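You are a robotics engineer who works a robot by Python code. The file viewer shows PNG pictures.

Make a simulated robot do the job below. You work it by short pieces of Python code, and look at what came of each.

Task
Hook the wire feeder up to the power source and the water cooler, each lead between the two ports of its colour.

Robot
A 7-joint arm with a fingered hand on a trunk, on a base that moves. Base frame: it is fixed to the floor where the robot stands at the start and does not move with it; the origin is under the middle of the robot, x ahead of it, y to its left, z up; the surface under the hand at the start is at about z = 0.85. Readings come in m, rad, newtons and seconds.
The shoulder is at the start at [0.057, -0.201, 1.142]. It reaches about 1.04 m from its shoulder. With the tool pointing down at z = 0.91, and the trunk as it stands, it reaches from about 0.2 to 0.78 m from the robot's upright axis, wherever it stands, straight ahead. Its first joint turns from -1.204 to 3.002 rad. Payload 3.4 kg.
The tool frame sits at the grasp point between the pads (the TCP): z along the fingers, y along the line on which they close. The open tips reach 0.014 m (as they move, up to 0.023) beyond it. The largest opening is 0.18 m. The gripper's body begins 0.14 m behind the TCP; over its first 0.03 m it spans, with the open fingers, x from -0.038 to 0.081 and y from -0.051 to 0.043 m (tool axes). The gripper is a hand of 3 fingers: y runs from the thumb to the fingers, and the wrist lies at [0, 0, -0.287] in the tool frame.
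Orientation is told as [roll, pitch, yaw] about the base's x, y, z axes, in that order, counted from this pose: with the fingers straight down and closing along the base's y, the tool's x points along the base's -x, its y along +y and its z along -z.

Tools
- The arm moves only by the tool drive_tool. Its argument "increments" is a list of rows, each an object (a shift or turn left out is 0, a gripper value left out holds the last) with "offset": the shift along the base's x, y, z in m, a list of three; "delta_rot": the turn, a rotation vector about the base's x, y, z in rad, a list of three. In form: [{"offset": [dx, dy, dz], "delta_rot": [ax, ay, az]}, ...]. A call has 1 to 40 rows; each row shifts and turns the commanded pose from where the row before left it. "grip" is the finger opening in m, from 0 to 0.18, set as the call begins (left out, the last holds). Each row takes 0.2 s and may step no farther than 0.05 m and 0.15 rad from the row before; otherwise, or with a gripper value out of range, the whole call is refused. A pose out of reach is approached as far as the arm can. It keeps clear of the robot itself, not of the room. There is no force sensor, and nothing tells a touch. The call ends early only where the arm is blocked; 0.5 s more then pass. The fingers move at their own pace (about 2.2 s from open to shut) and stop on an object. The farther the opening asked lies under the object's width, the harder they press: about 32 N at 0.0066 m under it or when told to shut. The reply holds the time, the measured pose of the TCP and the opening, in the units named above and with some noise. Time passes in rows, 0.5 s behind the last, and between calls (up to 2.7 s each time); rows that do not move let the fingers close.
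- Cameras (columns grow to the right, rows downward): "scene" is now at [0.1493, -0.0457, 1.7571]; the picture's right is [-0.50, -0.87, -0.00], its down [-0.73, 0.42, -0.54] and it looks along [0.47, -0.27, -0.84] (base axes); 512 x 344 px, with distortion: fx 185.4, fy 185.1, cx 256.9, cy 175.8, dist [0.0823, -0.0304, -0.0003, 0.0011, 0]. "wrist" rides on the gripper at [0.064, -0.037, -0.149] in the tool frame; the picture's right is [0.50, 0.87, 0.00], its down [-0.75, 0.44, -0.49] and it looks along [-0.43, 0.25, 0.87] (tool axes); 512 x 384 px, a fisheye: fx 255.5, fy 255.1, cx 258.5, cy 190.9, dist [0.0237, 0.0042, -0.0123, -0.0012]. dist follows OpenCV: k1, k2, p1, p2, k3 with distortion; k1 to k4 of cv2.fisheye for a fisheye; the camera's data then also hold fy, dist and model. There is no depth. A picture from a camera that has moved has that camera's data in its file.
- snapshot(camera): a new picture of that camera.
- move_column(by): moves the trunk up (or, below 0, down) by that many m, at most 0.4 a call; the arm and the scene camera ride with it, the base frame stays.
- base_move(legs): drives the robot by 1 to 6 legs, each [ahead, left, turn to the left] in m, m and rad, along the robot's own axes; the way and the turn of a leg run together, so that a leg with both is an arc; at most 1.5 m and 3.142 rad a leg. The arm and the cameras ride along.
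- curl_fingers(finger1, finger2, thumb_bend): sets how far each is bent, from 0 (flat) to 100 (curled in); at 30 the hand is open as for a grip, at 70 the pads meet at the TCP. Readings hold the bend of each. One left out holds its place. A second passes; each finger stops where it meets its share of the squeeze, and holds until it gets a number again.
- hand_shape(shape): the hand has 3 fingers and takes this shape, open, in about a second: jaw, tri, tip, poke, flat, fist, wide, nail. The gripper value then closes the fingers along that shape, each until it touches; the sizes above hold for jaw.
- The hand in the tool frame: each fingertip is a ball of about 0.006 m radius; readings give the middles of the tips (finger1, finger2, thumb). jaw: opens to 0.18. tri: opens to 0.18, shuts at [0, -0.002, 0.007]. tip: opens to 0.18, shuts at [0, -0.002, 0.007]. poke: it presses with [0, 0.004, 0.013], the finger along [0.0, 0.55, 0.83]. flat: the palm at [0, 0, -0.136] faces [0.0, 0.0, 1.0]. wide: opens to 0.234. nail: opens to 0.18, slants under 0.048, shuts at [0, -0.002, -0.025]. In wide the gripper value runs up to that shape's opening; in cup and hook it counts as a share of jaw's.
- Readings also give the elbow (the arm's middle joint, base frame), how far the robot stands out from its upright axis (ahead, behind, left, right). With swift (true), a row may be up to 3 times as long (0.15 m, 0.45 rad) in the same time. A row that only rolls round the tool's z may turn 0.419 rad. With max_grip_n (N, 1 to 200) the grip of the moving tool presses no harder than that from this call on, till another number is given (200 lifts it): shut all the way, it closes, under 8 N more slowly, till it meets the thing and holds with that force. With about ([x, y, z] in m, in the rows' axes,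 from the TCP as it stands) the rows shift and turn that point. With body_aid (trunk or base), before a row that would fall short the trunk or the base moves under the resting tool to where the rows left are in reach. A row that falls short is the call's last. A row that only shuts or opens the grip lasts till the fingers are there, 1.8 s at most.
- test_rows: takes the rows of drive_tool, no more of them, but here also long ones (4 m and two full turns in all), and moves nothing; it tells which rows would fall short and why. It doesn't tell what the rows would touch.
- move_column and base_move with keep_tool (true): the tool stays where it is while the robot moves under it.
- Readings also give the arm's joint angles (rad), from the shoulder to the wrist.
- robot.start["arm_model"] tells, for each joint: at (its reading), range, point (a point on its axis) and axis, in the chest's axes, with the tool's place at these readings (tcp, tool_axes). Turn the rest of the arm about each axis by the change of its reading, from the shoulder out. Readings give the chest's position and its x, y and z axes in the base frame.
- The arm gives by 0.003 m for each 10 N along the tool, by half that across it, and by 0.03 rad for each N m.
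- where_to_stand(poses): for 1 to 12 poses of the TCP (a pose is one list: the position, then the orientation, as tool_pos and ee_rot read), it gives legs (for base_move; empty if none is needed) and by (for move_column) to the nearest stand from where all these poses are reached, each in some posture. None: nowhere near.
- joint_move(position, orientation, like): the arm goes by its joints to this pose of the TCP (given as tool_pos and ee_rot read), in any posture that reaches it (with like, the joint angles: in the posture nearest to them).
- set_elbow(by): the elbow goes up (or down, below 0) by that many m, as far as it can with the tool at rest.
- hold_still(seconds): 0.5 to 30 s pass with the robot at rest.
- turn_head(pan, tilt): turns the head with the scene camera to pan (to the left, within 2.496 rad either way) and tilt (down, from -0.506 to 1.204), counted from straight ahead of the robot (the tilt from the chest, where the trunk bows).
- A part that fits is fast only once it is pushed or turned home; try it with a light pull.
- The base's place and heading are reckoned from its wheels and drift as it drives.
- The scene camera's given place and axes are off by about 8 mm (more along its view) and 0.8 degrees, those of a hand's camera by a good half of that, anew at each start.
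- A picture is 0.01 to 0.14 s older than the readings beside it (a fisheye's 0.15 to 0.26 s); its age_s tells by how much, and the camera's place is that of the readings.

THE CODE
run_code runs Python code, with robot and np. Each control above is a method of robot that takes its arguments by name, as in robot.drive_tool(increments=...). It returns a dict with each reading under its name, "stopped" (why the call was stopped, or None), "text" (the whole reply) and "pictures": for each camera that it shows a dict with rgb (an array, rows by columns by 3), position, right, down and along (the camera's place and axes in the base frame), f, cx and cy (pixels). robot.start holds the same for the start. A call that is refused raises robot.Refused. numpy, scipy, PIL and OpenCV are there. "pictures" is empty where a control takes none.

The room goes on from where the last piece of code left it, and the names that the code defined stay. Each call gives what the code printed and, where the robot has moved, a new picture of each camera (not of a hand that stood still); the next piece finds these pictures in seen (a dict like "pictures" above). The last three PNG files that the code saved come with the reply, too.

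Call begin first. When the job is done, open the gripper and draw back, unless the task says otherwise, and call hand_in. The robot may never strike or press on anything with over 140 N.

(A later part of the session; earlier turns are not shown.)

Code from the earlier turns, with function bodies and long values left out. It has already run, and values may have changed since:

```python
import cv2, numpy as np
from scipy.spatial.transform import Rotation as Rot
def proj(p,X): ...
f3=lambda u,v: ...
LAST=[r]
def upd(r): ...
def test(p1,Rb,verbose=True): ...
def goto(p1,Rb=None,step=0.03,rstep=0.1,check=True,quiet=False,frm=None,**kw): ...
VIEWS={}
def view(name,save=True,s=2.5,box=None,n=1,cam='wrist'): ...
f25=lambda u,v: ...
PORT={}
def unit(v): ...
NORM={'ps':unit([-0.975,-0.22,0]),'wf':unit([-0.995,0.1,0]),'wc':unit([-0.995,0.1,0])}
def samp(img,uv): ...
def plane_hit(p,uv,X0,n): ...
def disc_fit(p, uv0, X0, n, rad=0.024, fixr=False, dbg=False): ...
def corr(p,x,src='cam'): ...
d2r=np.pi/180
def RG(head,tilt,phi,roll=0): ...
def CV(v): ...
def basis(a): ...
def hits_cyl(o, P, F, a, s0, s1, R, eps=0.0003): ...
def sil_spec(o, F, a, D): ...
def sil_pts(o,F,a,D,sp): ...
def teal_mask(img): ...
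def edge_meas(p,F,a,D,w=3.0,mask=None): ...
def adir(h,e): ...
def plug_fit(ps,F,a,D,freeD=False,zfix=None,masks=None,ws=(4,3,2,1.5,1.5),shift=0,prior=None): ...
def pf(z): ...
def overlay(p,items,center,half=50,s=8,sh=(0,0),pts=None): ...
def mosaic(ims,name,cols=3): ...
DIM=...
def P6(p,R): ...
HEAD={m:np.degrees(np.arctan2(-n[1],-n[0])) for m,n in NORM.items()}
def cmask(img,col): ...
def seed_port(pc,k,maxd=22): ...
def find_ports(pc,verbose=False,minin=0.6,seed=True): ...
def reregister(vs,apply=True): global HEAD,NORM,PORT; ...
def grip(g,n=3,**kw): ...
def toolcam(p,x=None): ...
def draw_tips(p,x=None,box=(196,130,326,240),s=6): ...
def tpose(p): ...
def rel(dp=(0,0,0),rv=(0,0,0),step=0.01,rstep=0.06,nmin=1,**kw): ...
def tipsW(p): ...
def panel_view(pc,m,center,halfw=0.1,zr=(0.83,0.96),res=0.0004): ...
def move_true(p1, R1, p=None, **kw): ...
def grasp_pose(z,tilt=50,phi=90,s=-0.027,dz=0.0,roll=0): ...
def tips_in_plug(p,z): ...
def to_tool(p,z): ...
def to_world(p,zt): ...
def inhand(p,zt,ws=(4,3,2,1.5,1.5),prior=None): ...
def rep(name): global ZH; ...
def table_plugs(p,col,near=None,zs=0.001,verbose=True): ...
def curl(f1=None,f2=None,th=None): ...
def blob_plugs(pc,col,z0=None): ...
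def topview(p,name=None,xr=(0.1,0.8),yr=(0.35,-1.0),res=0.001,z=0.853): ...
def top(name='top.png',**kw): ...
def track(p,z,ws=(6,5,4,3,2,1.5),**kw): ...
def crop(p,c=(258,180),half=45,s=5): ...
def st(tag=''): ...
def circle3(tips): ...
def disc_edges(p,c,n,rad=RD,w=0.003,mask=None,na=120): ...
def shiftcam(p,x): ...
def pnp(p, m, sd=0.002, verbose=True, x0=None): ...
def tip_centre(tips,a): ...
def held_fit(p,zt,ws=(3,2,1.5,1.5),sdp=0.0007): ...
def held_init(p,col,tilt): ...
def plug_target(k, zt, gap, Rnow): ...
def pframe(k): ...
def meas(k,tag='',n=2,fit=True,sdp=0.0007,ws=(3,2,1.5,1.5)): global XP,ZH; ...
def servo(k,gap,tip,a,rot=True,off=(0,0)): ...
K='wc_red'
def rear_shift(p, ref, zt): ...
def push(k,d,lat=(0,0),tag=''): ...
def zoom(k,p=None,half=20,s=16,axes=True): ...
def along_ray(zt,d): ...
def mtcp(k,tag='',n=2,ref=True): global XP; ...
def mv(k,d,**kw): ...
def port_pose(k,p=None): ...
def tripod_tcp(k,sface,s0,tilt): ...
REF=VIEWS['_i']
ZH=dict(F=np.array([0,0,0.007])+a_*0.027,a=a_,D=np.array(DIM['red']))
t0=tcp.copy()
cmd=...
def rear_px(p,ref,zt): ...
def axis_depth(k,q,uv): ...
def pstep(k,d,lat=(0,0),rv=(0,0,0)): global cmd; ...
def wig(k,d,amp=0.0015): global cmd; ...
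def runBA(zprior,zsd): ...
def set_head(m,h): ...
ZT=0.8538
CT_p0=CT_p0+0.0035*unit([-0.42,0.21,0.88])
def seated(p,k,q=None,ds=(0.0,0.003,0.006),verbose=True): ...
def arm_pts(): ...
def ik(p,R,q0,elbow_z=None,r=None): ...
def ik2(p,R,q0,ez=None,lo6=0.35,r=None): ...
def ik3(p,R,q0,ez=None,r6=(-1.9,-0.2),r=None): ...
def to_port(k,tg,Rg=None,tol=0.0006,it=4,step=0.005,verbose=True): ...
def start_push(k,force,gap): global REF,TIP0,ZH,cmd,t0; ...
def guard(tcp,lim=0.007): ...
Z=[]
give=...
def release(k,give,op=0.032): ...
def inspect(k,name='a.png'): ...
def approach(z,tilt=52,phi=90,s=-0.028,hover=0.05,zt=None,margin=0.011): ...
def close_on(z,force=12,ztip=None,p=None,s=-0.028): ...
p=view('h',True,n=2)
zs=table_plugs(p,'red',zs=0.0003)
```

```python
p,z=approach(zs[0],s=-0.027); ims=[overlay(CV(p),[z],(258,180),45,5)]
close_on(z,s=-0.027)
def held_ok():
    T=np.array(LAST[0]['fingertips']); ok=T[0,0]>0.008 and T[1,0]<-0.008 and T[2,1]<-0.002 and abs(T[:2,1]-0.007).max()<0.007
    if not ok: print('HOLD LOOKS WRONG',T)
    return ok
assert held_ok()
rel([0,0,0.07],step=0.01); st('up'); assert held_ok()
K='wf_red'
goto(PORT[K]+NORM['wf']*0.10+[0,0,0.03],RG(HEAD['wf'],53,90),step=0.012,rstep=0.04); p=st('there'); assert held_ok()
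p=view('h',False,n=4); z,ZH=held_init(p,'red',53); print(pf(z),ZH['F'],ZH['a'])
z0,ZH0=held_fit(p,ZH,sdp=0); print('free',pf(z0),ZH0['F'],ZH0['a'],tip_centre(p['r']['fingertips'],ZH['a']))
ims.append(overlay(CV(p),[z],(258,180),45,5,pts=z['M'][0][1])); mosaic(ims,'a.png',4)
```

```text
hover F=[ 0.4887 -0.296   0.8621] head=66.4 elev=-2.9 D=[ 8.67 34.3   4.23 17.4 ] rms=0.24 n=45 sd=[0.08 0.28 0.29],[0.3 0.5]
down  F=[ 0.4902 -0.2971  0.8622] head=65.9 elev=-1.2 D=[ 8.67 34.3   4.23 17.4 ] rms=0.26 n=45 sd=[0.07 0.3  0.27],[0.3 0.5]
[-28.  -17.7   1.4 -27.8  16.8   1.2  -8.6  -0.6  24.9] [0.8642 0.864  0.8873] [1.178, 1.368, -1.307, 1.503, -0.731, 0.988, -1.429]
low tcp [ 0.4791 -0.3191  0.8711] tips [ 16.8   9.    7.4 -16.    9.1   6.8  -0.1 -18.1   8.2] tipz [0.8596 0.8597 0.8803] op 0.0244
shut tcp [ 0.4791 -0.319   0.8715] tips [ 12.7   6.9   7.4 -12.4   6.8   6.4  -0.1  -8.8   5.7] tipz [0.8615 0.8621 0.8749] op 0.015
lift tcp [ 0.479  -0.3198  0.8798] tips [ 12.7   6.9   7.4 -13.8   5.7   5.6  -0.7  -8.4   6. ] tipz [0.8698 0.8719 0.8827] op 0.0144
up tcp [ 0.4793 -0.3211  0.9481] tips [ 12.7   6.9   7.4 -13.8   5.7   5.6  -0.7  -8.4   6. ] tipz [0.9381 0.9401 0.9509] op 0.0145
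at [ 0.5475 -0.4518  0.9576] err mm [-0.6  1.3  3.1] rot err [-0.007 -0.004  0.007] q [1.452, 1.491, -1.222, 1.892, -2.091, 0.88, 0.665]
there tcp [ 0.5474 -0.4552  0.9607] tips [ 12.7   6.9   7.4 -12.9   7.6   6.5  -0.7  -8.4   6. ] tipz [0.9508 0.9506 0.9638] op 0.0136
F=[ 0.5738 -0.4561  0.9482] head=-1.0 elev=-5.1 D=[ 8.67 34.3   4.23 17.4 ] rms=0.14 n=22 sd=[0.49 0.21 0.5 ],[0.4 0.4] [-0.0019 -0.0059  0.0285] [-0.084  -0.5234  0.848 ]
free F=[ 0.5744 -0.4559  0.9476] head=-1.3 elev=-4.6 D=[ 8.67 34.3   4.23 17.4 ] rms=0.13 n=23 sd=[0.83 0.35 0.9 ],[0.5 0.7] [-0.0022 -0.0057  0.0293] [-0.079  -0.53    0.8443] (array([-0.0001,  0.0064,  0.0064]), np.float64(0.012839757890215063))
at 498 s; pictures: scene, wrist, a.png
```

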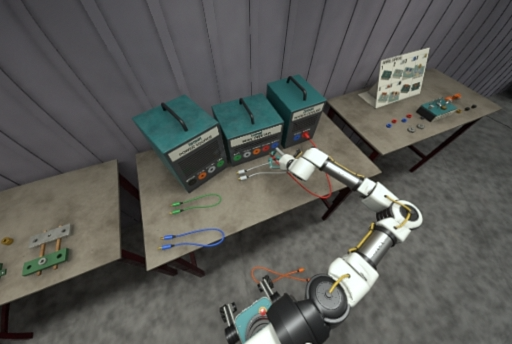

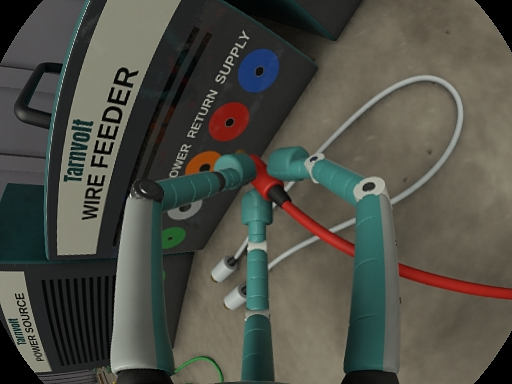

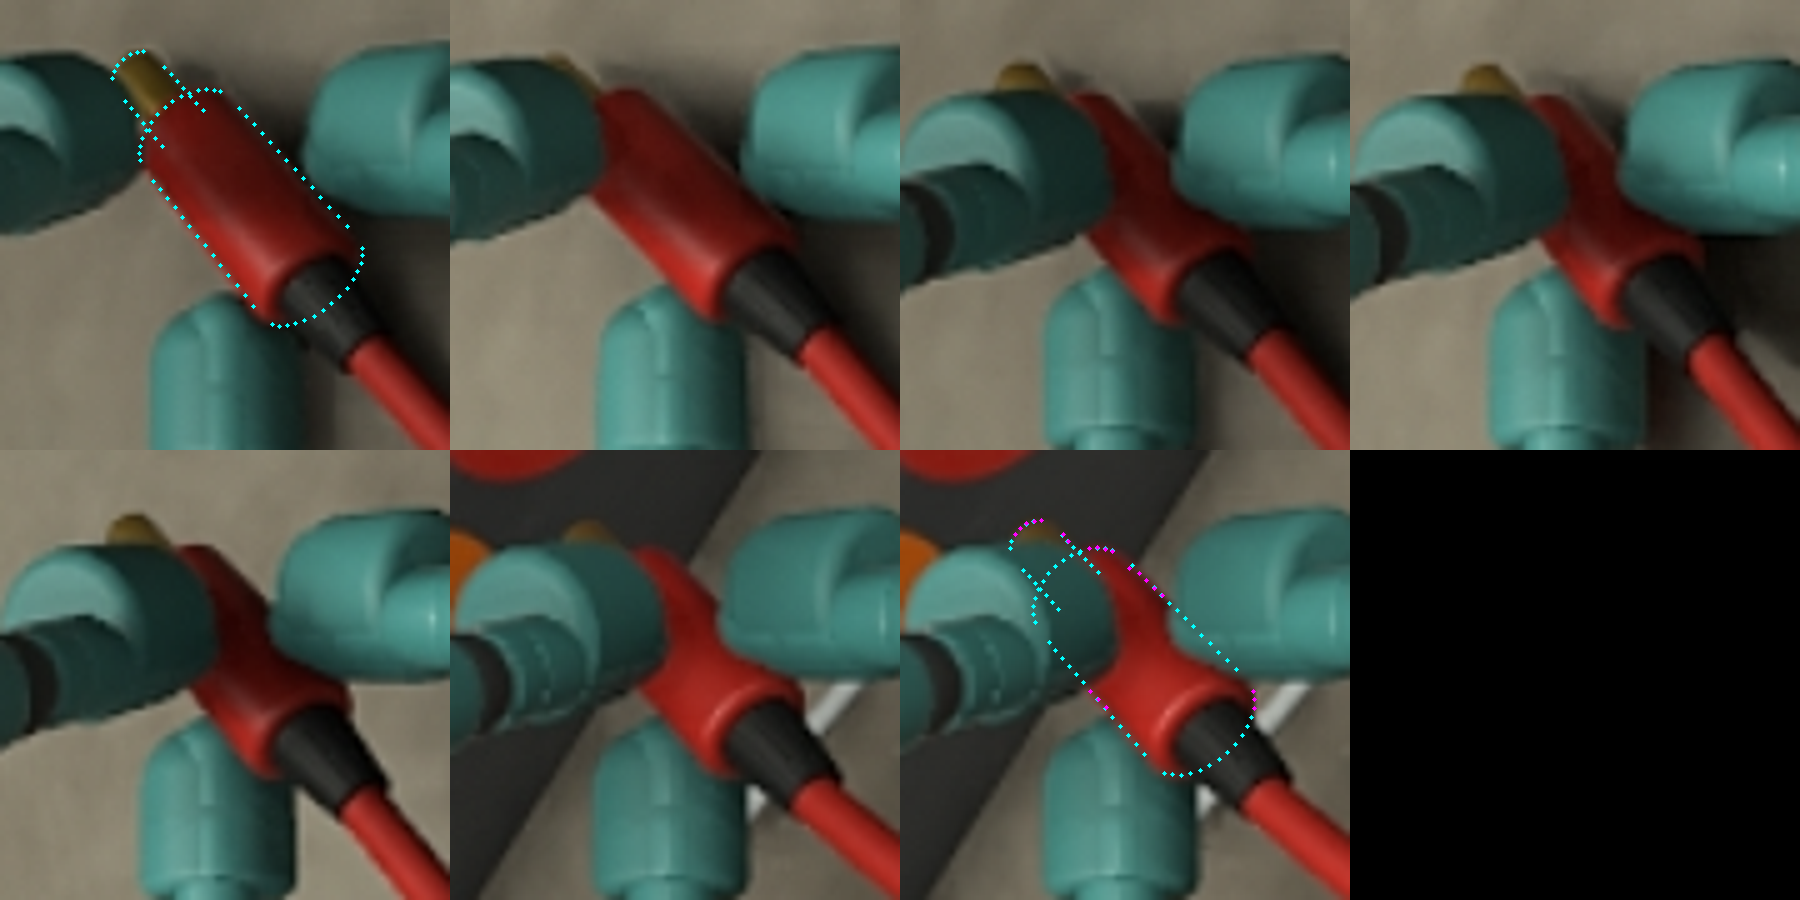

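```python
def align(k,gap=0.035):
    global ZH,REF
    for i in range(2):
        p=view('_i',False,n=4); z,ZH=held_fit(p,ZH); tcp,R,q,_=port_pose(k,p); B=pframe(k)
        a=B@R@ZH['a']; tip=tcp+B@R@(ZH['F']+ZH['a']*ZH['D'][3])
        print('align tip',np.round(tip*1000,1),'yaw %.1f el %.1f'%(np.degrees(a[1]),np.degrees(a[2])),ZH['F'],ZH['a'],'rms %.2f n %d'%(z['rms'],z['n']))
        servo(k,gap,tip,a)
    Fs=[];As=[]
    for i in range(2):
        p=view('_i',False,n=4); z,zt=held_fit(p,ZH); Fs.append(zt['F']); As.append(zt['a'])
    ZH=dict(zt,F=np.mean(Fs,0),a=unit(np.mean(As,0))); REF=p
    z0,zt0=held_fit(p,ZH,sdp=0); tipf=lambda z:z['F']+z['a']*z['D'][3]
    print('final',ZH['F'],ZH['a'],'tip',tipf(ZH),'free tip',tipf(zt0),'rms %.2f n %d'%(z['rms'],z['n']),LAST[0]['joint angles'])
    return overlay(CV(p),[z],(255,175),40,5,pts=z['M'][0][1])
def tipnow(k,tag=''):
    global XP
    p=view('_i',False,n=3); q,XP=pnp(p,k[:2],verbose=False); tcp,R,q,_=port_pose(k,p); B=pframe(k)
    tip=tcp+B@R@(ZH['F']+ZH['a']*ZH['D'][3]); a=B@R@ZH['a']; s=rear_shift(p,REF,ZH)
    print(f"{tag} tip {np.round(tip*1000,1)} yaw {np.degrees(a[1]):.1f} el {np.degrees(a[2]):.1f} back {s[0]:.1f} across {s[1]:.1f} m{s[2]:.2f} | tips {np.round(np.array(p['r']['fingertips'])*1000,0).ravel().astype(int)}")
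    return tip,s
def feed(k,depth,off=(0,0),maxgive=4.0,maxback=1.5):
    global Z,GIVE
    off=np.array(off,float)
    tip,s=tipnow(k,'a')
    for g,gain in ((0.010,1),(0.006,0.8),(0.003,0.7)):
        if -tip[0]>g+0.001 or abs(tip[1:]-off).max()>0.0008:
            mv(k,[-g-tip[0],*(gain*(off-tip[1:]))],step=0.004); tip,s=tipnow(k,'g')
    Z.append(zoom(k,s=8,half=25)); d0=tip[0]; c=0; sb=s[0]
    for i in range(14):
        stp=0.0015 if tip[0]<0.002 else 0.002
        mv(k,[stp,*(0.55*(off-tip[1:]))]); c+=stp; tip,s=tipnow(k,str(i)); GIVE=(c-(tip[0]-d0))*1000
        dep=tip[0]*1000-(s[0]-sb); print('        depth %.1f give %.1f'%(dep,GIVE))
        if i<6: Z.append(zoom(k,s=8,half=25))
        if not held_ok() or dep>depth*1000 or s[0]-sb>maxback or GIVE>maxgive: break
    return dep
Z=[align(K)]
dep=feed(K,0.010)
mosaic(Z,'a.png',4)
```

```text
align tip [-58.6   2.5  21.5] yaw 5.2 el -5.2 [-0.0017 -0.006   0.0277] [-0.0835 -0.5221  0.8488] rms 0.19 n 23
align tip [-36.    1.   -0.7] yaw -0.1 el -0.9 [-0.0016 -0.0059  0.0273] [-0.0816 -0.5095  0.8566] rms 0.17 n 22
final [-0.0016 -0.0058  0.0273] [-0.0846 -0.5054  0.8587] tip [-0.0031 -0.0146  0.0422] free tip [-0.0032 -0.0147  0.0419] rms 0.14 n 22 [1.422, 1.435, -1.286, 1.922, -2.403, 0.853, 0.977]
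a tip [-34.9  -0.3   0.3] yaw 0.1 el -0.3 back 0.0 across 0.0 m1.00 | tips [ 13   7   7 -13   8   6  -1  -8   6]
g tip [-9.9  0.3 -0.8] yaw 0.1 el -0.2 back 0.0 across 0.0 m1.00 | tips [ 13   7   7 -13   8   6  -1  -8   6]
g tip [-6.1  0.2 -0.6] yaw 0.1 el -0.2 back 0.0 across 0.0 m1.00 | tips [ 13   7   7 -13   8   6  -1  -8   6]
g tip [-3.9 -0.3 -0.1] yaw 0.1 el -0.3 back 0.8 across -0.1 m0.99 | tips [ 12   8   7 -12   7   6   1  -6   6]
0 tip [-3.4 -0.3  0.2] yaw 0.1 el -0.3 back 1.5 across 0.4 m0.99 | tips [ 12   8   7 -12   7   6   0  -5   6]
        depth -4.1 give 1.0
1 tip [-3.1 -0.  -0. ] yaw 0.1 el -0.4 back 1.8 across 0.1 m0.99 | tips [ 12   8   7 -12   7   6   0  -5   6]
        depth -4.2 give 2.2
2 tip [-2.3 -0.   0.6] yaw 0.1 el -0.5 back 2.8 across 0.7 m0.99 | tips [ 13   9   6 -12   8   6   0  -5   6]
        depth -4.3 give 2.9
at 511 s; pictures: scene, wrist, a.png
```

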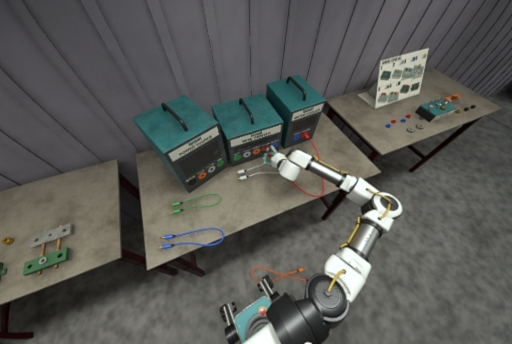

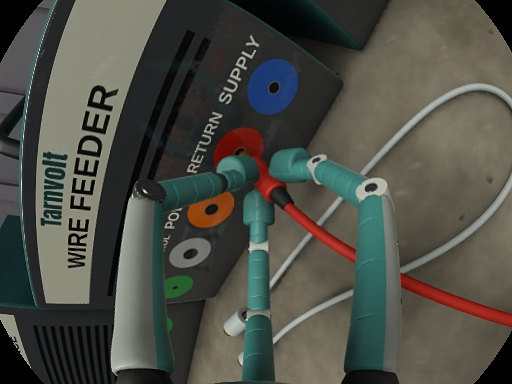

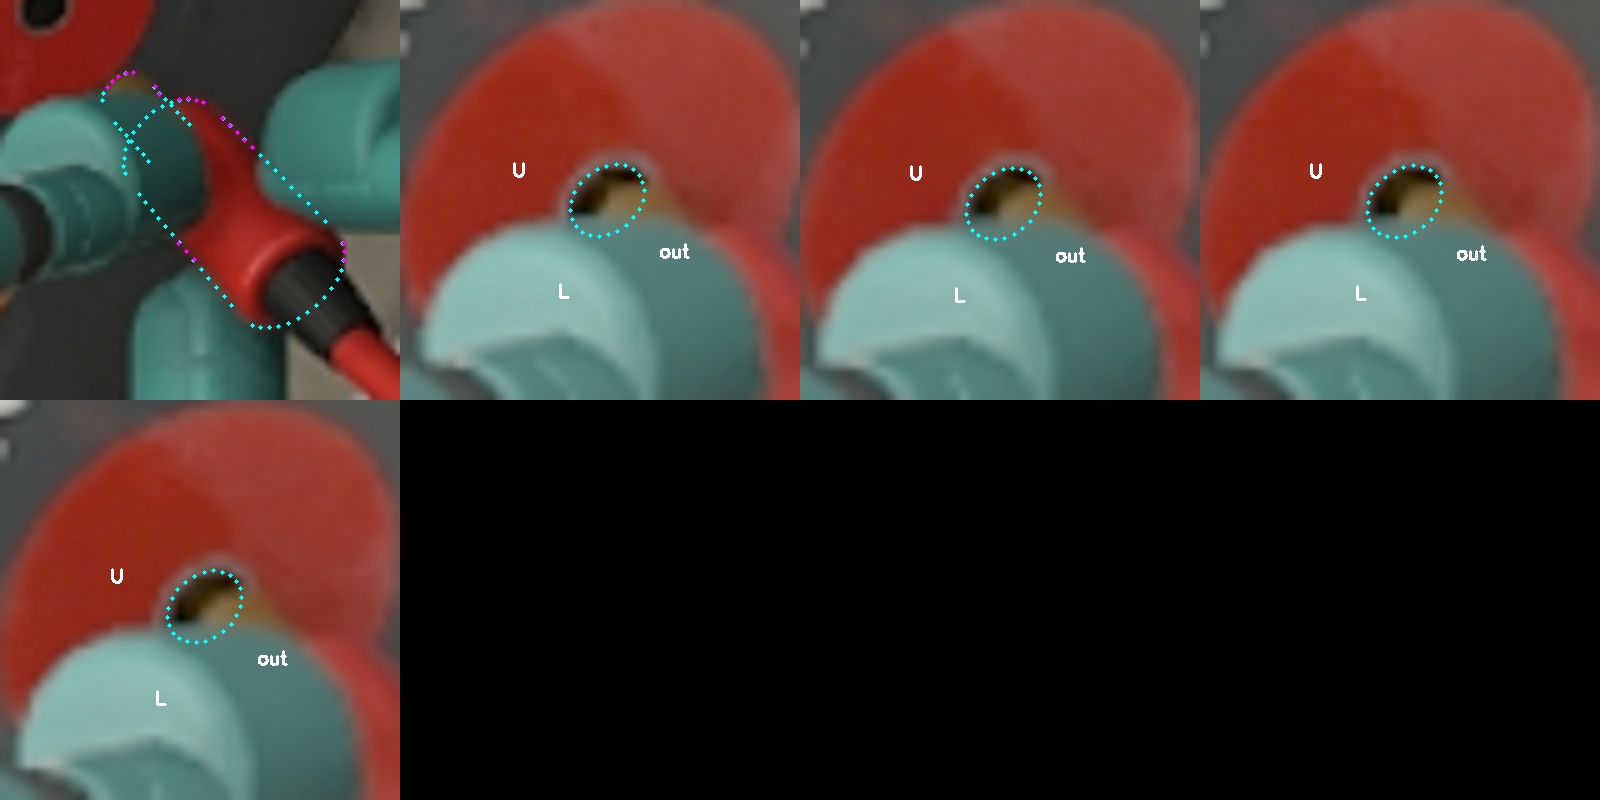

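```python
def touch_correct(k,dc,retreat=0.007,share=0.5):
    # dc: estimated tip depth (m) at which the panel was touched
    global ZH,REF
    mv(k,[-retreat,0,0],step=0.003)
    tip,s=tipnow(k,'ret')
    zt=along_ray(ZH,-dc); newtip=zt['F']+zt['a']*zt['D'][3]
    G=ZH['F']-ZH['a']*0.024; G=G+(zt['F']-ZH['F'])*share
    a=unit(newtip-G); ZH=dict(ZH,a=a,F=newtip-a*ZH['D'][3]-a*s[0]/1000)
    REF=VIEWS['_i']
    tip,s=tipnow(k,'cor'); a=pframe(k)@port_pose(k,VIEWS['_i'])[1]@ZH['a']
    servo(k,0.006,tip,a)
touch_correct(K,-0.0048,0.009)
Z=[]; dep=feed(K,0.010)
mosaic(Z,'a.png',4)
```

```text
ret tip [-7.6  0.1  0.1] yaw 0.1 el -0.3 back 0.9 across 0.1 m0.99 | tips [ 12   7   6 -12   7   6   0  -8   5]
cor tip [-3.8  1.8 -3.5] yaw 1.2 el -2.6 back 0.0 across 0.0 m1.00 | tips [ 12   7   6 -12   7   6   0  -8   5]
a tip [-6.4 -0.1 -0.3] yaw 0.2 el -0.1 back 0.0 across 0.0 m1.00 | tips [ 12   7   6 -12   7   6   0  -8   5]
g tip [-3.1  0.3 -0.1] yaw 0.2 el -0.1 back 0.0 across 0.0 m1.00 | tips [ 12   7   6 -12   7   6   0  -8   5]
0 tip [-1.5  0.2  0.3] yaw 0.1 el -0.1 back 0.0 across 0.0 m1.00 | tips [ 12   7   6 -12   7   6   0  -8   5]
        depth -1.5 give -0.1
1 tip [0.1 0.1 0.5] yaw 0.1 el -0.1 back 0.0 across 0.0 m1.00 | tips [ 12   7   7 -12   7   6   0  -8   5]
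        depth 0.1 give -0.2
2 tip [ 1.9 -0.2  0.4] yaw 0.2 el -0.1 back 0.0 across 0.0 m1.00 | tips [ 13   8   6 -12   7   6   0  -8   5]
        depth 1.9 give -0.5
3 tip [2.4 0.  0.6] yaw 0.1 el -0.1 back 0.0 across 0.0 m1.00 | tips [ 13   8   6 -12   7   6   0  -8   5]
        depth 2.4 give 0.5
4 tip [ 4.3  0.1 -0.3] yaw 0.2 el -0.1 back 0.3 across 0.4 m1.00 | tips [ 13   8   6 -12   7   6   0  -8   5]
        depth 4.0 give 0.6
5 tip [ 5.4 -0.1 -0.6] yaw 0.1 el -0.0 back 1.4 across 1.3 m0.99 | tips [ 12   8   6 -11   8   6   0  -6   6]
        depth 4.0 give 1.5
6 tip [ 6.3  0.1 -0.5] yaw 0.1 el -0.3 back 2.2 across 1.2 m0.99 | tips [ 12   9   6 -11   8   6   0  -6   6]
        depth 4.1 give 2.6
at 523 s; pictures: scene, wrist, a.png
```

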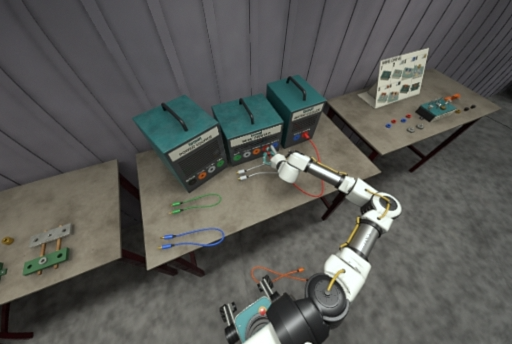

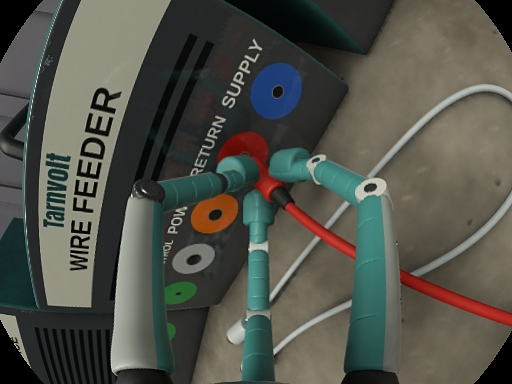

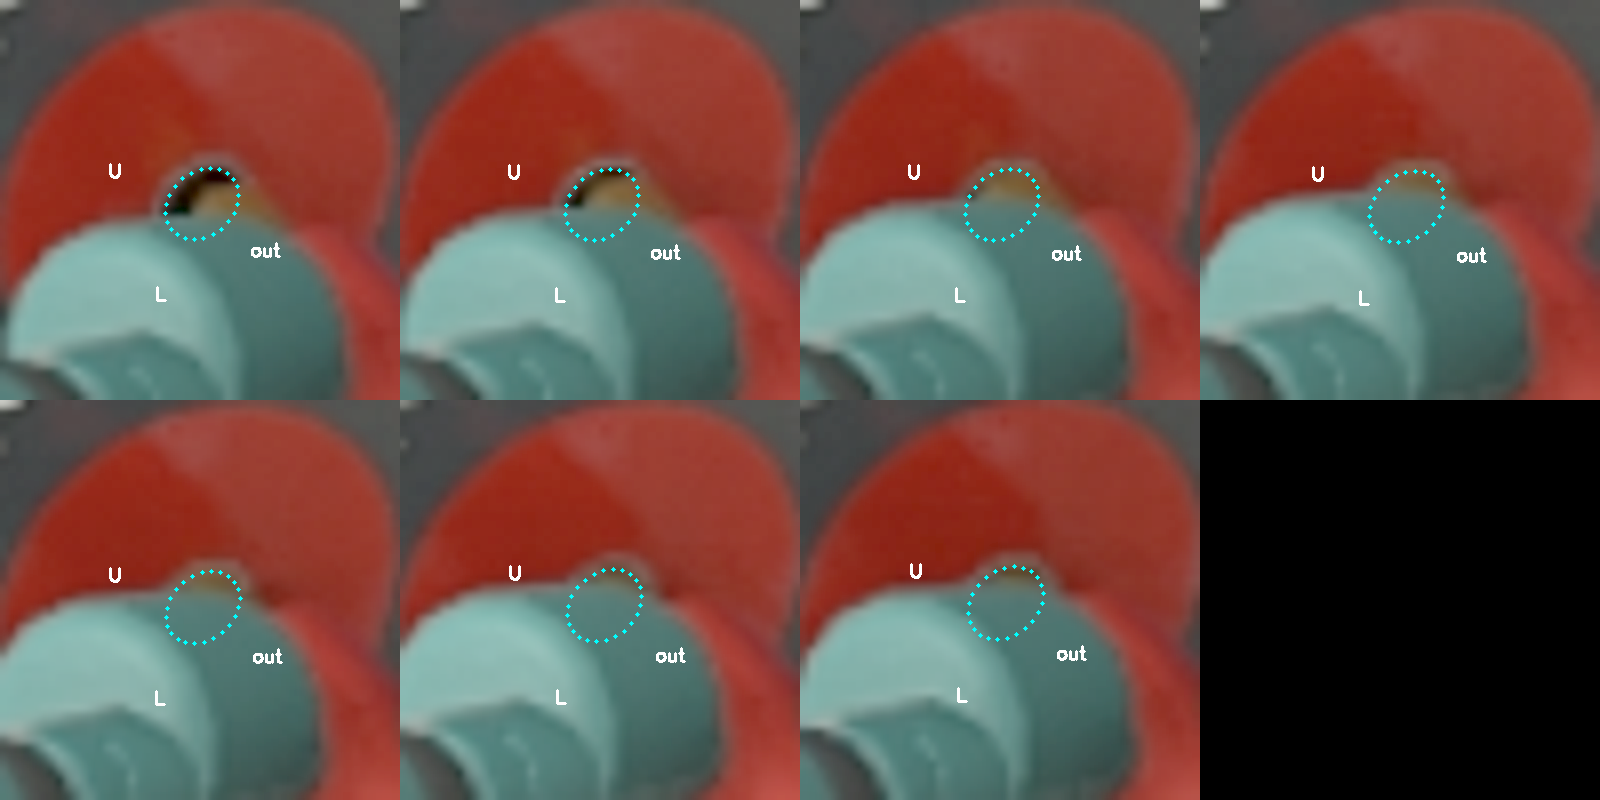

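```python
def wiggle(k,d,amp=0.001,lat=(0,0)):
    B=pframe(k); pts=[(0,amp),(amp,0),(0,-amp),(-amp,0),(0,0)]; rows=[]; prev=np.zeros(2)
    for i,pt in enumerate(pts):
        dl=np.array(pt)-prev+(np.array(lat) if i==0 else 0); prev=np.array(pt)
        rows.append({"offset":(B.T@np.array([d if i==0 else 0,*dl])).tolist()}); rows.append({"offset":[0,0,0]})
    upd(robot.drive_tool(increments=rows))
def feed2(k,depth,give0,maxgive=5.0,maxback=3.2,n=8,amp=0.001):
    global GIVE
    tip,s=tipnow(k,'s'); d0=tip[0]; c=give0/1000
    for i in range(n):
        stp=0.0015 if GIVE<maxgive-1.5 else 0.0005
        wiggle(k,stp,amp); c+=stp; tip,s=tipnow(k,str(i)); GIVE=(c-(tip[0]-d0))*1000; dep=tip[0]*1000-s[0]
        print('        depth %.1f give %.1f'%(dep,GIVE))
        if not held_ok() or dep>depth*1000 or s[0]>maxback or GIVE>maxgive: break
    return dep
dep=feed2(K,0.009,GIVE)
mosaic([crop(VIEWS['_i'],(255,170),40,6)],'a.png')
```

```text
s tip [ 6.3  0.2 -0.4] yaw 0.1 el -0.3 back 2.2 across 1.2 m0.99 | tips [ 12   9   6 -11   8   6   0  -6   6]
0 tip [ 7.8 -0.  -0. ] yaw 0.0 el -0.3 back 2.3 across 1.7 m0.99 | tips [ 13   9   6 -11   8   6   0  -6   6]
        depth 5.5 give 2.7
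1 tip [10.2 -0.   0.9] yaw 0.1 el -0.3 back 1.9 across 1.5 m0.99 | tips [ 13   9   6 -11   8   6   0  -6   6]
        depth 8.3 give 1.8
2 tip [11.2 -0.1  0.6] yaw 0.1 el -0.2 back 1.5 across 1.5 m1.00 | tips [ 13   9   6 -11   8   6   0  -6   6]
        depth 9.6 give 2.3
at 532 s; pictures: scene, wrist, a.png
```

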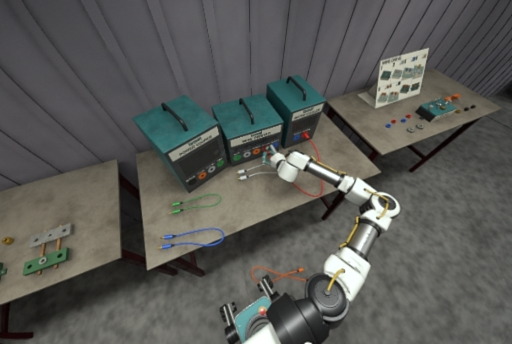

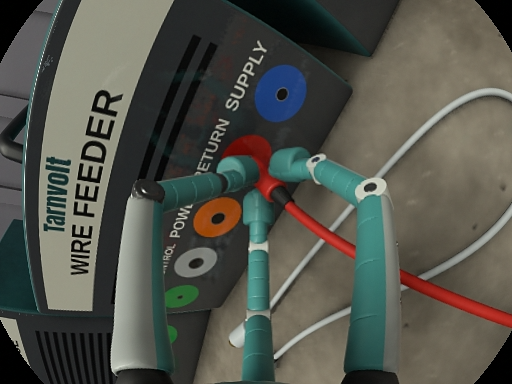

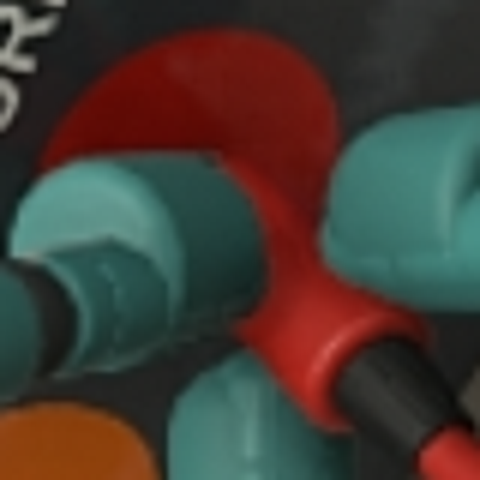

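```python
dep=feed2(K,0.011,GIVE,n=2)
def regrip(k,give,tilt=66,gap0=0.006,ds=-0.0055):
    global Z
    D=DIM[k[3:]]
    mv(k,[-max(give-1.0,0)/1000,0,0],step=0.003)
    grip(2*D[0]+0.016,max_grip_n=8)
    mv(k,[-0.004,0,0.0],step=0.003)
    tcp,R,q,p=port_pose(k); z,q=seated(p,k,q=q,ds=(gap0-0.003,gap0,gap0+0.003)); gap=-(pframe(k)@(z['F']-PORT[k]))[0]
    Z=[overlay(q,[z],(255,170),40,5)]
    tg,Rg=tripod_tcp(k,-gap,-D[1]+ds,tilt); tg[2]-=0.0005
    if not test(tpose(p)[0]+pframe(k).T@(tg-tcp),Rg): raise RuntimeError('reach')
    tcp,R,q,p=to_port(k,tg,Rg,step=0.004)
    z,q=seated(p,k,q=q,ds=(gap,)); Z.append(overlay(q,[z],(255,170),40,5))
    grip(0.0,n=1,max_grip_n=8); p=view('_i',False); Z.append(crop(p,(255,170),40,5)); print('tips',np.round(np.array(p['r']['fingertips'])*1000,1).ravel(),LAST[0]['joint angles'])
    return gap
gap=regrip(K,GIVE); mosaic(Z,'a.png')
```

```text
s tip [11.2 -0.   0.6] yaw 0.1 el -0.2 back 1.7 across 1.3 m1.00 | tips [ 13   9   6 -11   8   6   0  -6   6]
0 tip [12.2 -0.   0.7] yaw 0.1 el -0.2 back 1.7 across 1.7 m1.00 | tips [ 13   8   6 -11   8   6   0  -6   6]
        depth 10.5 give 2.8
1 tip [12.8 -0.1  1.1] yaw 0.1 el -0.2 back 1.4 across 1.3 m1.00 | tips [ 13   8   6 -11   8   6   0  -6   6]
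        depth 11.4 give 3.7
wf_red front face [-7.43 -0.14  0.09] rear [-41.73  -0.56  -0.15] rms 0.35 46
to_port [-53.6   0.    2.3] -> [-53.7   0.2   2.5]
wf_red front face [-7.92 -0.68 -0.11] rear [-42.22  -1.03  -0.34] rms 0.32 31
tips [ 11.6   6.1   6.5  -7.    3.3   6.7   0.2 -15.8   7.8] [1.325, 1.435, -1.26, 1.868, -2.534, 0.634, 1.025]
at 547 s; pictures: scene, wrist, a.png
```

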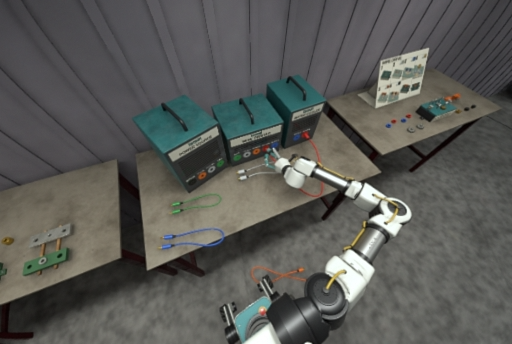

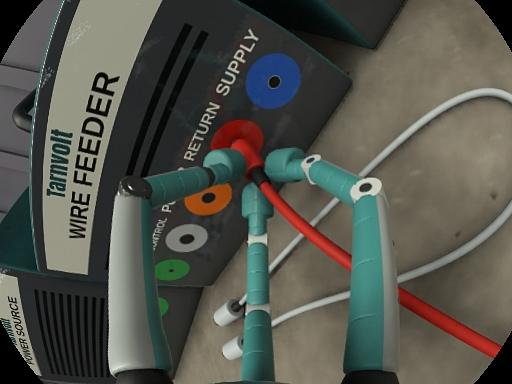

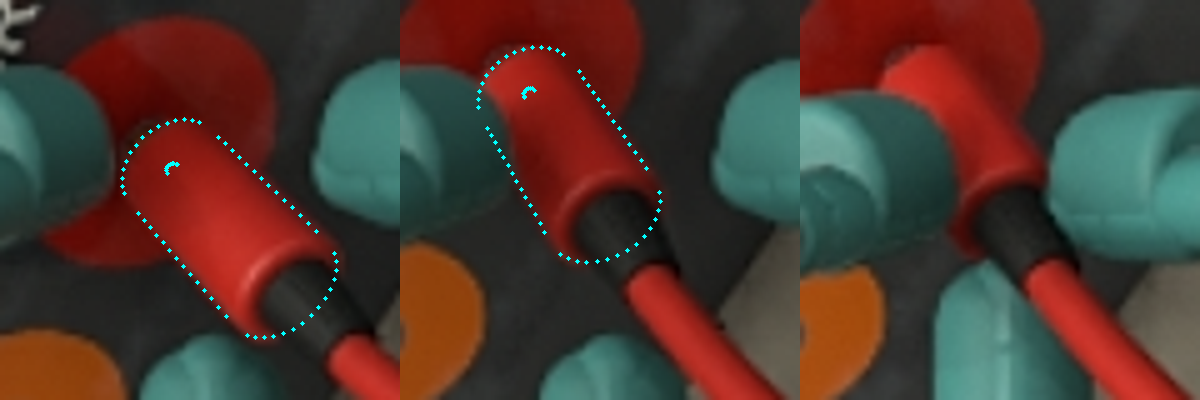

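```python
def push_home(k,gap0,force=14,maxgive=13,n=16):
    global Z
    start_push(k,force,gap0); Z=[]; hits=0; give=0
    for i in range(n):
        tcp,give,gap=pstep(k,0.002)
        if i%2==0: Z.append(crop(VIEWS['_i'],(255,170),40,4))
        if gap<1.3: hits+=1
        if guard(tcp) or give>maxgive or (hits>=2 and give>8): break
    return give,gap
give,gap=push_home(K,gap)
if gap<1.3: release(K,give); inspect(K)
```

```text
cmd   2.0 tcp [-52.9   0.7   2.7] give   1.5 gap  7.77 side  0.3 | tips [ 10   6   6  -6   4   6   0 -14   6]
cmd   4.0 tcp [-52.4   0.3   2.5] give   3.0 gap  7.69 side -0.2 | tips [  9   7   6  -5   5   5   0 -14   5]
cmd   6.0 tcp [-51.2   0.7   2.7] give   3.8 gap  7.29 side  0.1 | tips [  9   7   6  -5   5   5   0 -12   5]
cmd   8.0 tcp [-50.6   1.    2.5] give   5.2 gap  6.99 side  0.2 | tips [  9   7   6  -5   4   6   0 -14   5]
cmd  10.0 tcp [-49.4   0.8   2.8] give   6.0 gap  5.67 side  0.3 | tips [  9   7   6  -5   4   6   0 -14   4]
cmd  12.0 tcp [-46.    0.6   3.4] give   4.6 gap  1.81 side  0.3 | tips [  9   7   6  -6   5   6   0 -13   5]
cmd  14.0 tcp [-44.9   0.8   3.3] give   5.5 gap  0.97 side  0.5 | tips [  9   7   6  -5   4   6   0 -13   5]
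cmd  16.0 tcp [-44.5   1.1   3.2] give   7.1 gap  1.14 side  0.4 | tips [  8   8   6  -5   4   6   0 -13   5]
cmd  18.0 tcp [-44.2   1.3   3.3] give   8.8 gap  1.20 side  0.6 | tips [  8   8   6  -5   4   6   0 -13   5]
wf_red front face [-0.25  0.04 -0.03] rear [-34.55  -0.09  -0.17] rms 0.34 48
at 567 s; pictures: scene, wrist, a.png
```

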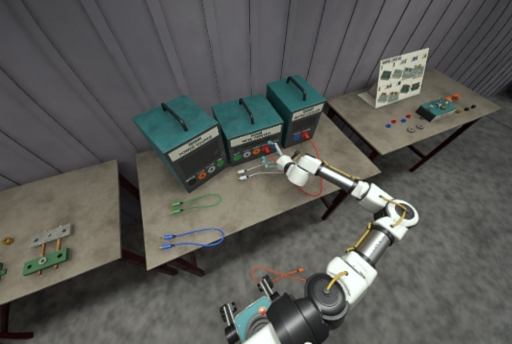

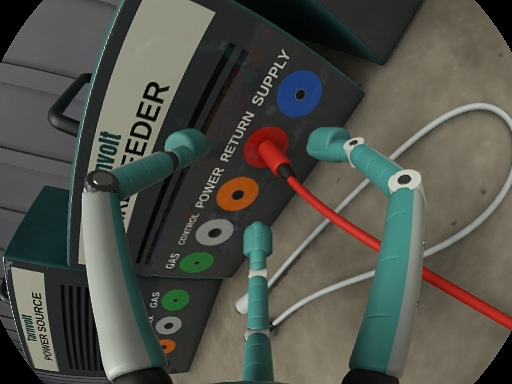

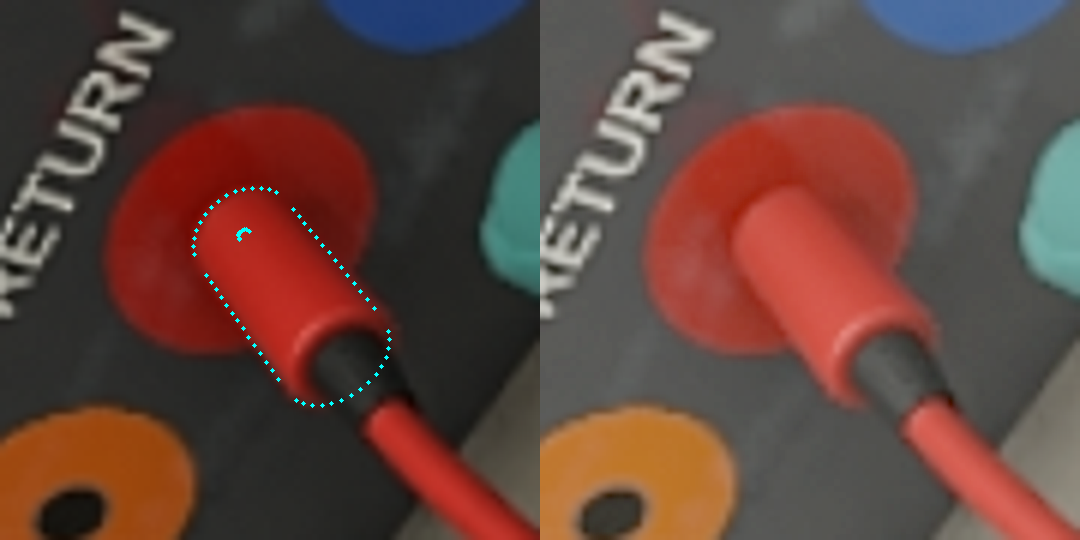

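```python
CT_p0=CT_p0-0.0025*unit([-0.42,0.21,0.88]); TIPZ=ZT+0.0043
goto([0.50,-0.40,1.0],RG(20,50,90),step=0.015,rstep=0.06)
goto([0.52,-0.27,0.94],RG(60,45,90),step=0.015,rstep=0.06)
p=view('w1',True,n=4)
DIM['white']=[.0106,.0343,.007,.010]
for v in ('w1','v12','v11','v10'):
    for F,a in blob_plugs(CV(v),'white'):
        if abs(F[1]+0.25)>0.04 or F[0]<0.54: continue
        z=plug_fit([CV(v)],F,a,DIM['white'],False,(ZT,0.0002,0.01),ws=(5,4,3,2))
        z=plug_fit([CV(v)],z['F'],z['a'],DIM['white'],True,(ZT,0.0002,0.01),ws=(2,1.5,1.5)); print(v,pf(z))
top()
```

```text
at [ 0.498 -0.403  0.999] err mm [-2. -3. -1.] rot err [-0.001 -0.007 -0.001] q [1.388, 1.611, -1.161, 1.847, -1.419, 0.787, -0.157]
at [ 0.521  -0.2686  0.9405] err mm [1.  1.4 0.5] rot err [0.002 0.005 0.   ] q [1.417, 1.253, -1.278, 1.545, -1.061, 1.059, -0.925]
w1 F=[ 0.6121 -0.2592  0.8647] head=77.2 elev=-0.1 D=[10.85 33.5   7.15 10.61] rms=0.21 n=50 sd=[0.13 0.32 0.2 ],[0.3 0.6]
w1 F=[ 0.5694 -0.2494  0.8645] head=79.2 elev=-0.1 D=[10.75 34.94  6.76 11.09] rms=0.26 n=35 sd=[0.11 0.31 0.21],[0.5 0.6]
v12 F=[ 0.6096 -0.2575  0.8653] head=77.5 elev=-0.1 D=[11.48 34.21  7.31 11.54] rms=0.17 n=47 sd=[0.14 0.13 0.2 ],[0.4 0.6]
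v12 F=[ 0.5674 -0.2477  0.8651] head=78.7 elev=0.1 D=[11.28 35.21  7.37 10.81] rms=0.18 n=57 sd=[0.1  0.15 0.2 ],[0.3 0.6]
v11 F=[ 0.5677 -0.2486  0.865 ] head=78.6 elev=0.0 D=[11.21 35.25  7.47 11.67] rms=0.22 n=61 sd=[0.12 0.14 0.2 ],[0.3 0.6]
v10 F=[ 0.6106 -0.2586  0.8647] head=77.1 elev=-0.0 D=[10.9  35.4   6.34 11.49] rms=0.14 n=59 sd=[0.2 0.2 0.2],[0.5 0.6]
v10 F=[ 0.5679 -0.2487  0.8648] head=77.6 elev=-0.0 D=[11.02 35.3   6.5  11.49] rms=0.18 n=62 sd=[0.16 0.17 0.2 ],[0.4 0.6]
at 573 s; pictures: scene, wrist, w1.png, top.png
```

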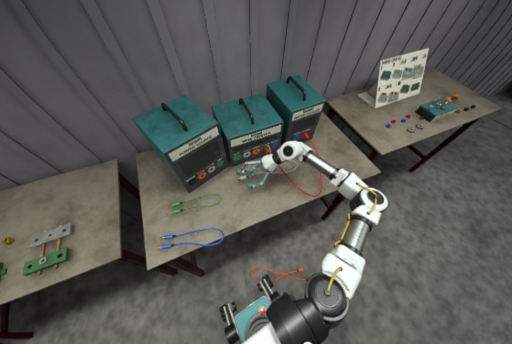

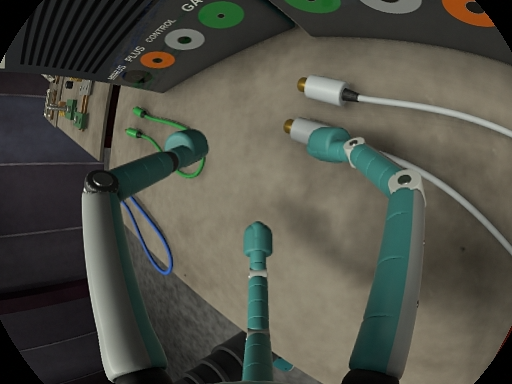

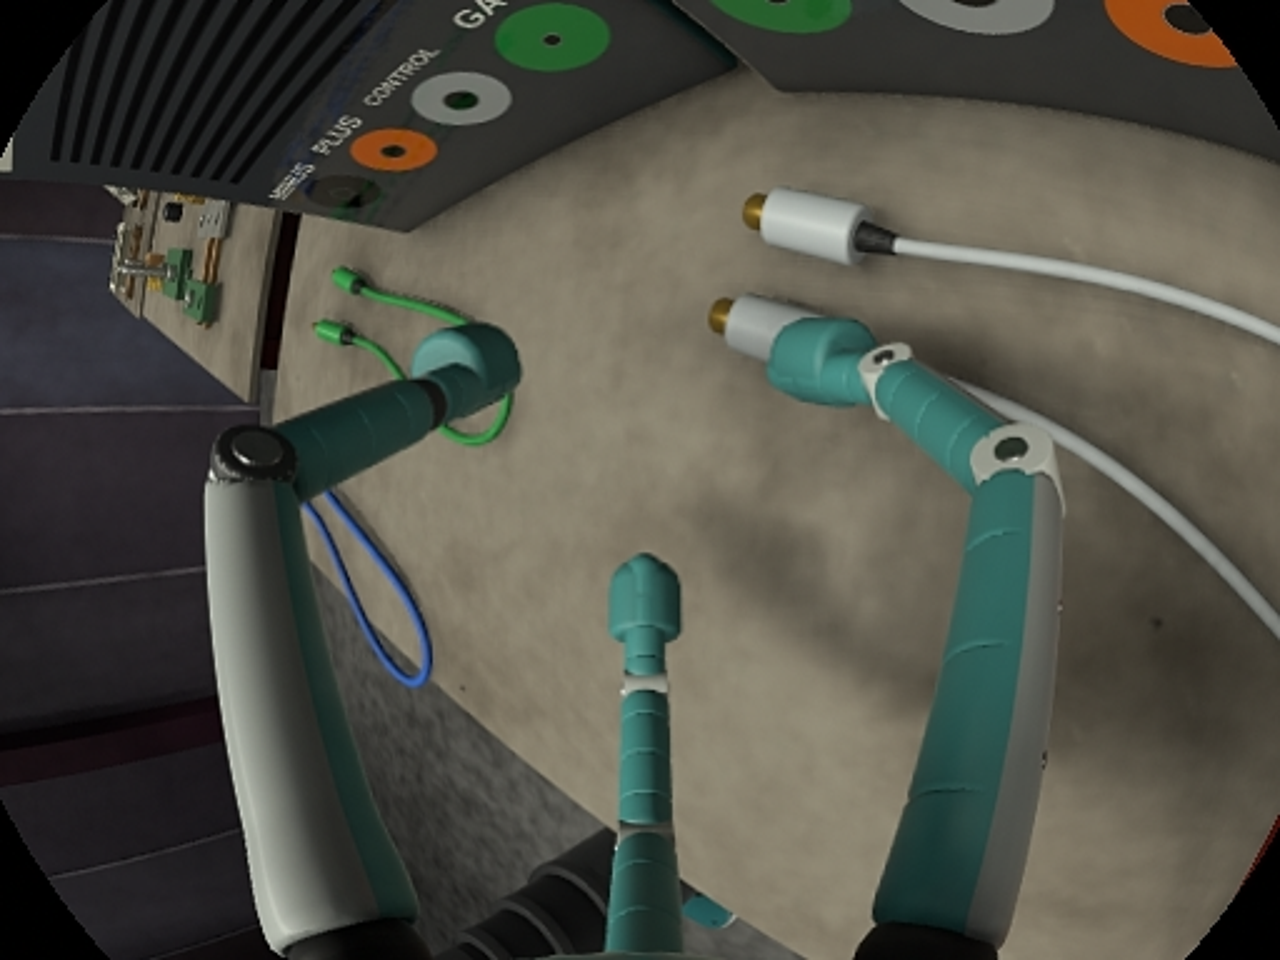

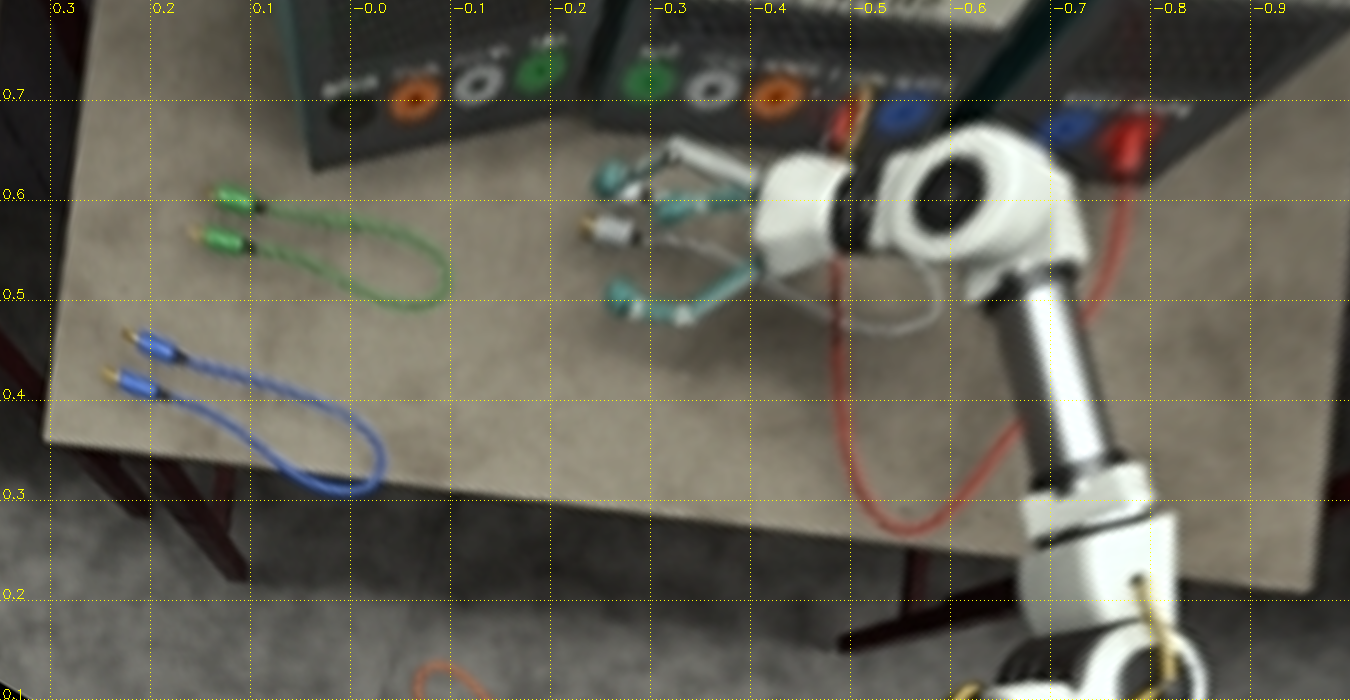

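```python
DIM['white']=[.011,.035,.007,.0113]
def boxes():
    o=[]
    for m,c,hw,top_ in (('ps',PORT['ps_white']+np.cross([0,0,1.],-NORM['ps'])*0.03,0.135,1.24),('wf',PORT['wf_orange'],0.165,1.14),('wc',(PORT['wc_red']+PORT['wc_blue'])/2,0.105,1.2)):
        o.append((m,c,pframe(m+'_'),hw,top_))
    return o
SPH=[((0.072,-0.040,-0.156),0.035),((0.06,-0.035,-0.20),0.035),((0,0,-0.165),0.055),((0,0,-0.25),0.05),((0,0,-0.34),0.075),((0.056,0.033,-0.06),0.012),((-0.056,0.033,-0.06),0.012),((0,-0.065,-0.06),0.012)]
def clear(t,R):
    best=(9,None)
    for i,(c,r) in enumerate(SPH):
        X=t+R@np.array(c); best=min(best,(X[2]-r-ZT,('table',i)))
        for m,cc,B,hw,tp in boxes():
            u=B@(X-cc); d=np.linalg.norm([max(-u[0],0),max(abs(u[1])-hw,0),max(X[2]-tp,0)])-r
            best=min(best,(d,(m,i)))
    return round(best[0],3),best[1]
def grasp_pose(z,tilt=50,phi=90,s=-0.027,dz=0.0,roll=0):
    R=RG(z['head'],tilt,phi,roll); r=(z['D'][0]+0.0075)/0.866
    G=z['F']+z['a']*s+Rot.from_rotvec(z['a']*roll*d2r).apply([0,0,dz])
    return G-R@np.array([0,0.5*r,0.007]),R
def approach(z,tilt=52,s=-0.028,hover=0.05,zt=None,roll=0,margin=0.005,via=None):
    zt=ZT if zt is None else zt
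    zf=(zt,0.0003,0.02); R_=z['D'][0]
    g,Rg=grasp_pose(z,tilt,90,s,roll=roll); print('clearance',clear(g,Rg),clear(g+[0,0,hover],Rg))
    grip((2*(R_+0.006)+margin)/0.866-0.012,max_grip_n=8)
    goto(g+[0,0,hover],Rg,step=0.02,rstep=0.07,quiet=True)
    p=view('h',False); z=track(p,z,zfix=zf)
    g,Rg=grasp_pose(z,tilt,90,s,roll=roll)
    move_true(g+[0,0,0.024],Rg,p)
    p=view('h',False,n=2); z=track(p,z,ws=(4,3,2,1.5),zfix=zf); print('hover',pf(z))
    g,Rg=grasp_pose(z,tilt,90,s,dz=-0.0005,roll=roll)
    move_true(g,Rg,p,step=0.005)
    p=view('h2',False,n=2); z=track(p,z,ws=(4,3,2,1.5),zfix=zf); print('down ',pf(z)); T=tips_in_plug(p,z); print(T.ravel(),tipsW(p)[:,2],LAST[0]['joint angles'])
    return p,z
def close_on(z,force=12,p=None,s=-0.028,below=0.005,roll=0):
    R=z['D'][0]
    p=p or VIEWS['h2']; T=tips_in_plug(p,z)[:2].mean(0)/1000; e1,e2=basis(z['a'])
    rel(z['a']*(s-T[0])*0.8-e1*T[1]*0.8)
    grip(2*(R+0.0065)/0.866-0.012,max_grip_n=8)
    p=view('_s',False); tz=tipsW(p)[:2,2]
    rel([0,0,max(z['F'][2]-below-tz.mean(),z['F'][2]-R+0.0043-tz.min())],step=0.003)
    st('low')
    grip(0.0,n=1,max_grip_n=8); p=st('shut')
    rel([0,0,0.008],step=0.003); grip(0.0,max_grip_n=force); st('lift')
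    return p
zB=plug_fit([CV('w1')],[0.569,-0.249,0.865],adir(78.5*d2r,0),DIM['white'],zfix=(ZT,0.0002,0.01),ws=(3,2,1.5)); print(pf(zB))
for ro in (0,-10): print(ro,clear(*grasp_pose(zB,52,90,-0.027,roll=ro)))
p,z=approach(zB,s=-0.027,roll=-10); mosaic([overlay(CV(p),[z],(258,180),55,6)],'a.png')
```

```text
F=[ 0.5694 -0.25    0.8648] head=78.4 elev=-0.1 D=[11.  35.   7.  11.3] rms=0.28 n=37 sd=[0.11 0.19 0.2 ],[0.4 0.6]
0 (np.float64(0.006), ('wf', 0))
-10 (np.float64(0.013), ('table', 6))
clearance (np.float64(0.013), ('table', 6)) (np.float64(0.031), ('wf', 0))
hover F=[ 0.5692 -0.2503  0.8649] head=77.3 elev=-1.1 D=[11.  35.   7.  11.3] rms=0.24 n=36 sd=[0.1  0.25 0.29],[0.4 0.9]
down  F=[ 0.5678 -0.2514  0.8648] head=79.6 elev=-0.1 D=[11.  35.   7.  11.3] rms=0.36 n=31 sd=[0.11 0.3  0.28],[0.5 0.8]
[-27.9 -18.7   2.2 -27.6  20.1  -4.1  -6.7   4.   25.9] [0.8671 0.8608 0.8907] [1.244, 1.098, -1.236, 1.225, -0.833, 1.117, -1.611]
at 581 s; pictures: scene, wrist, a.png
```

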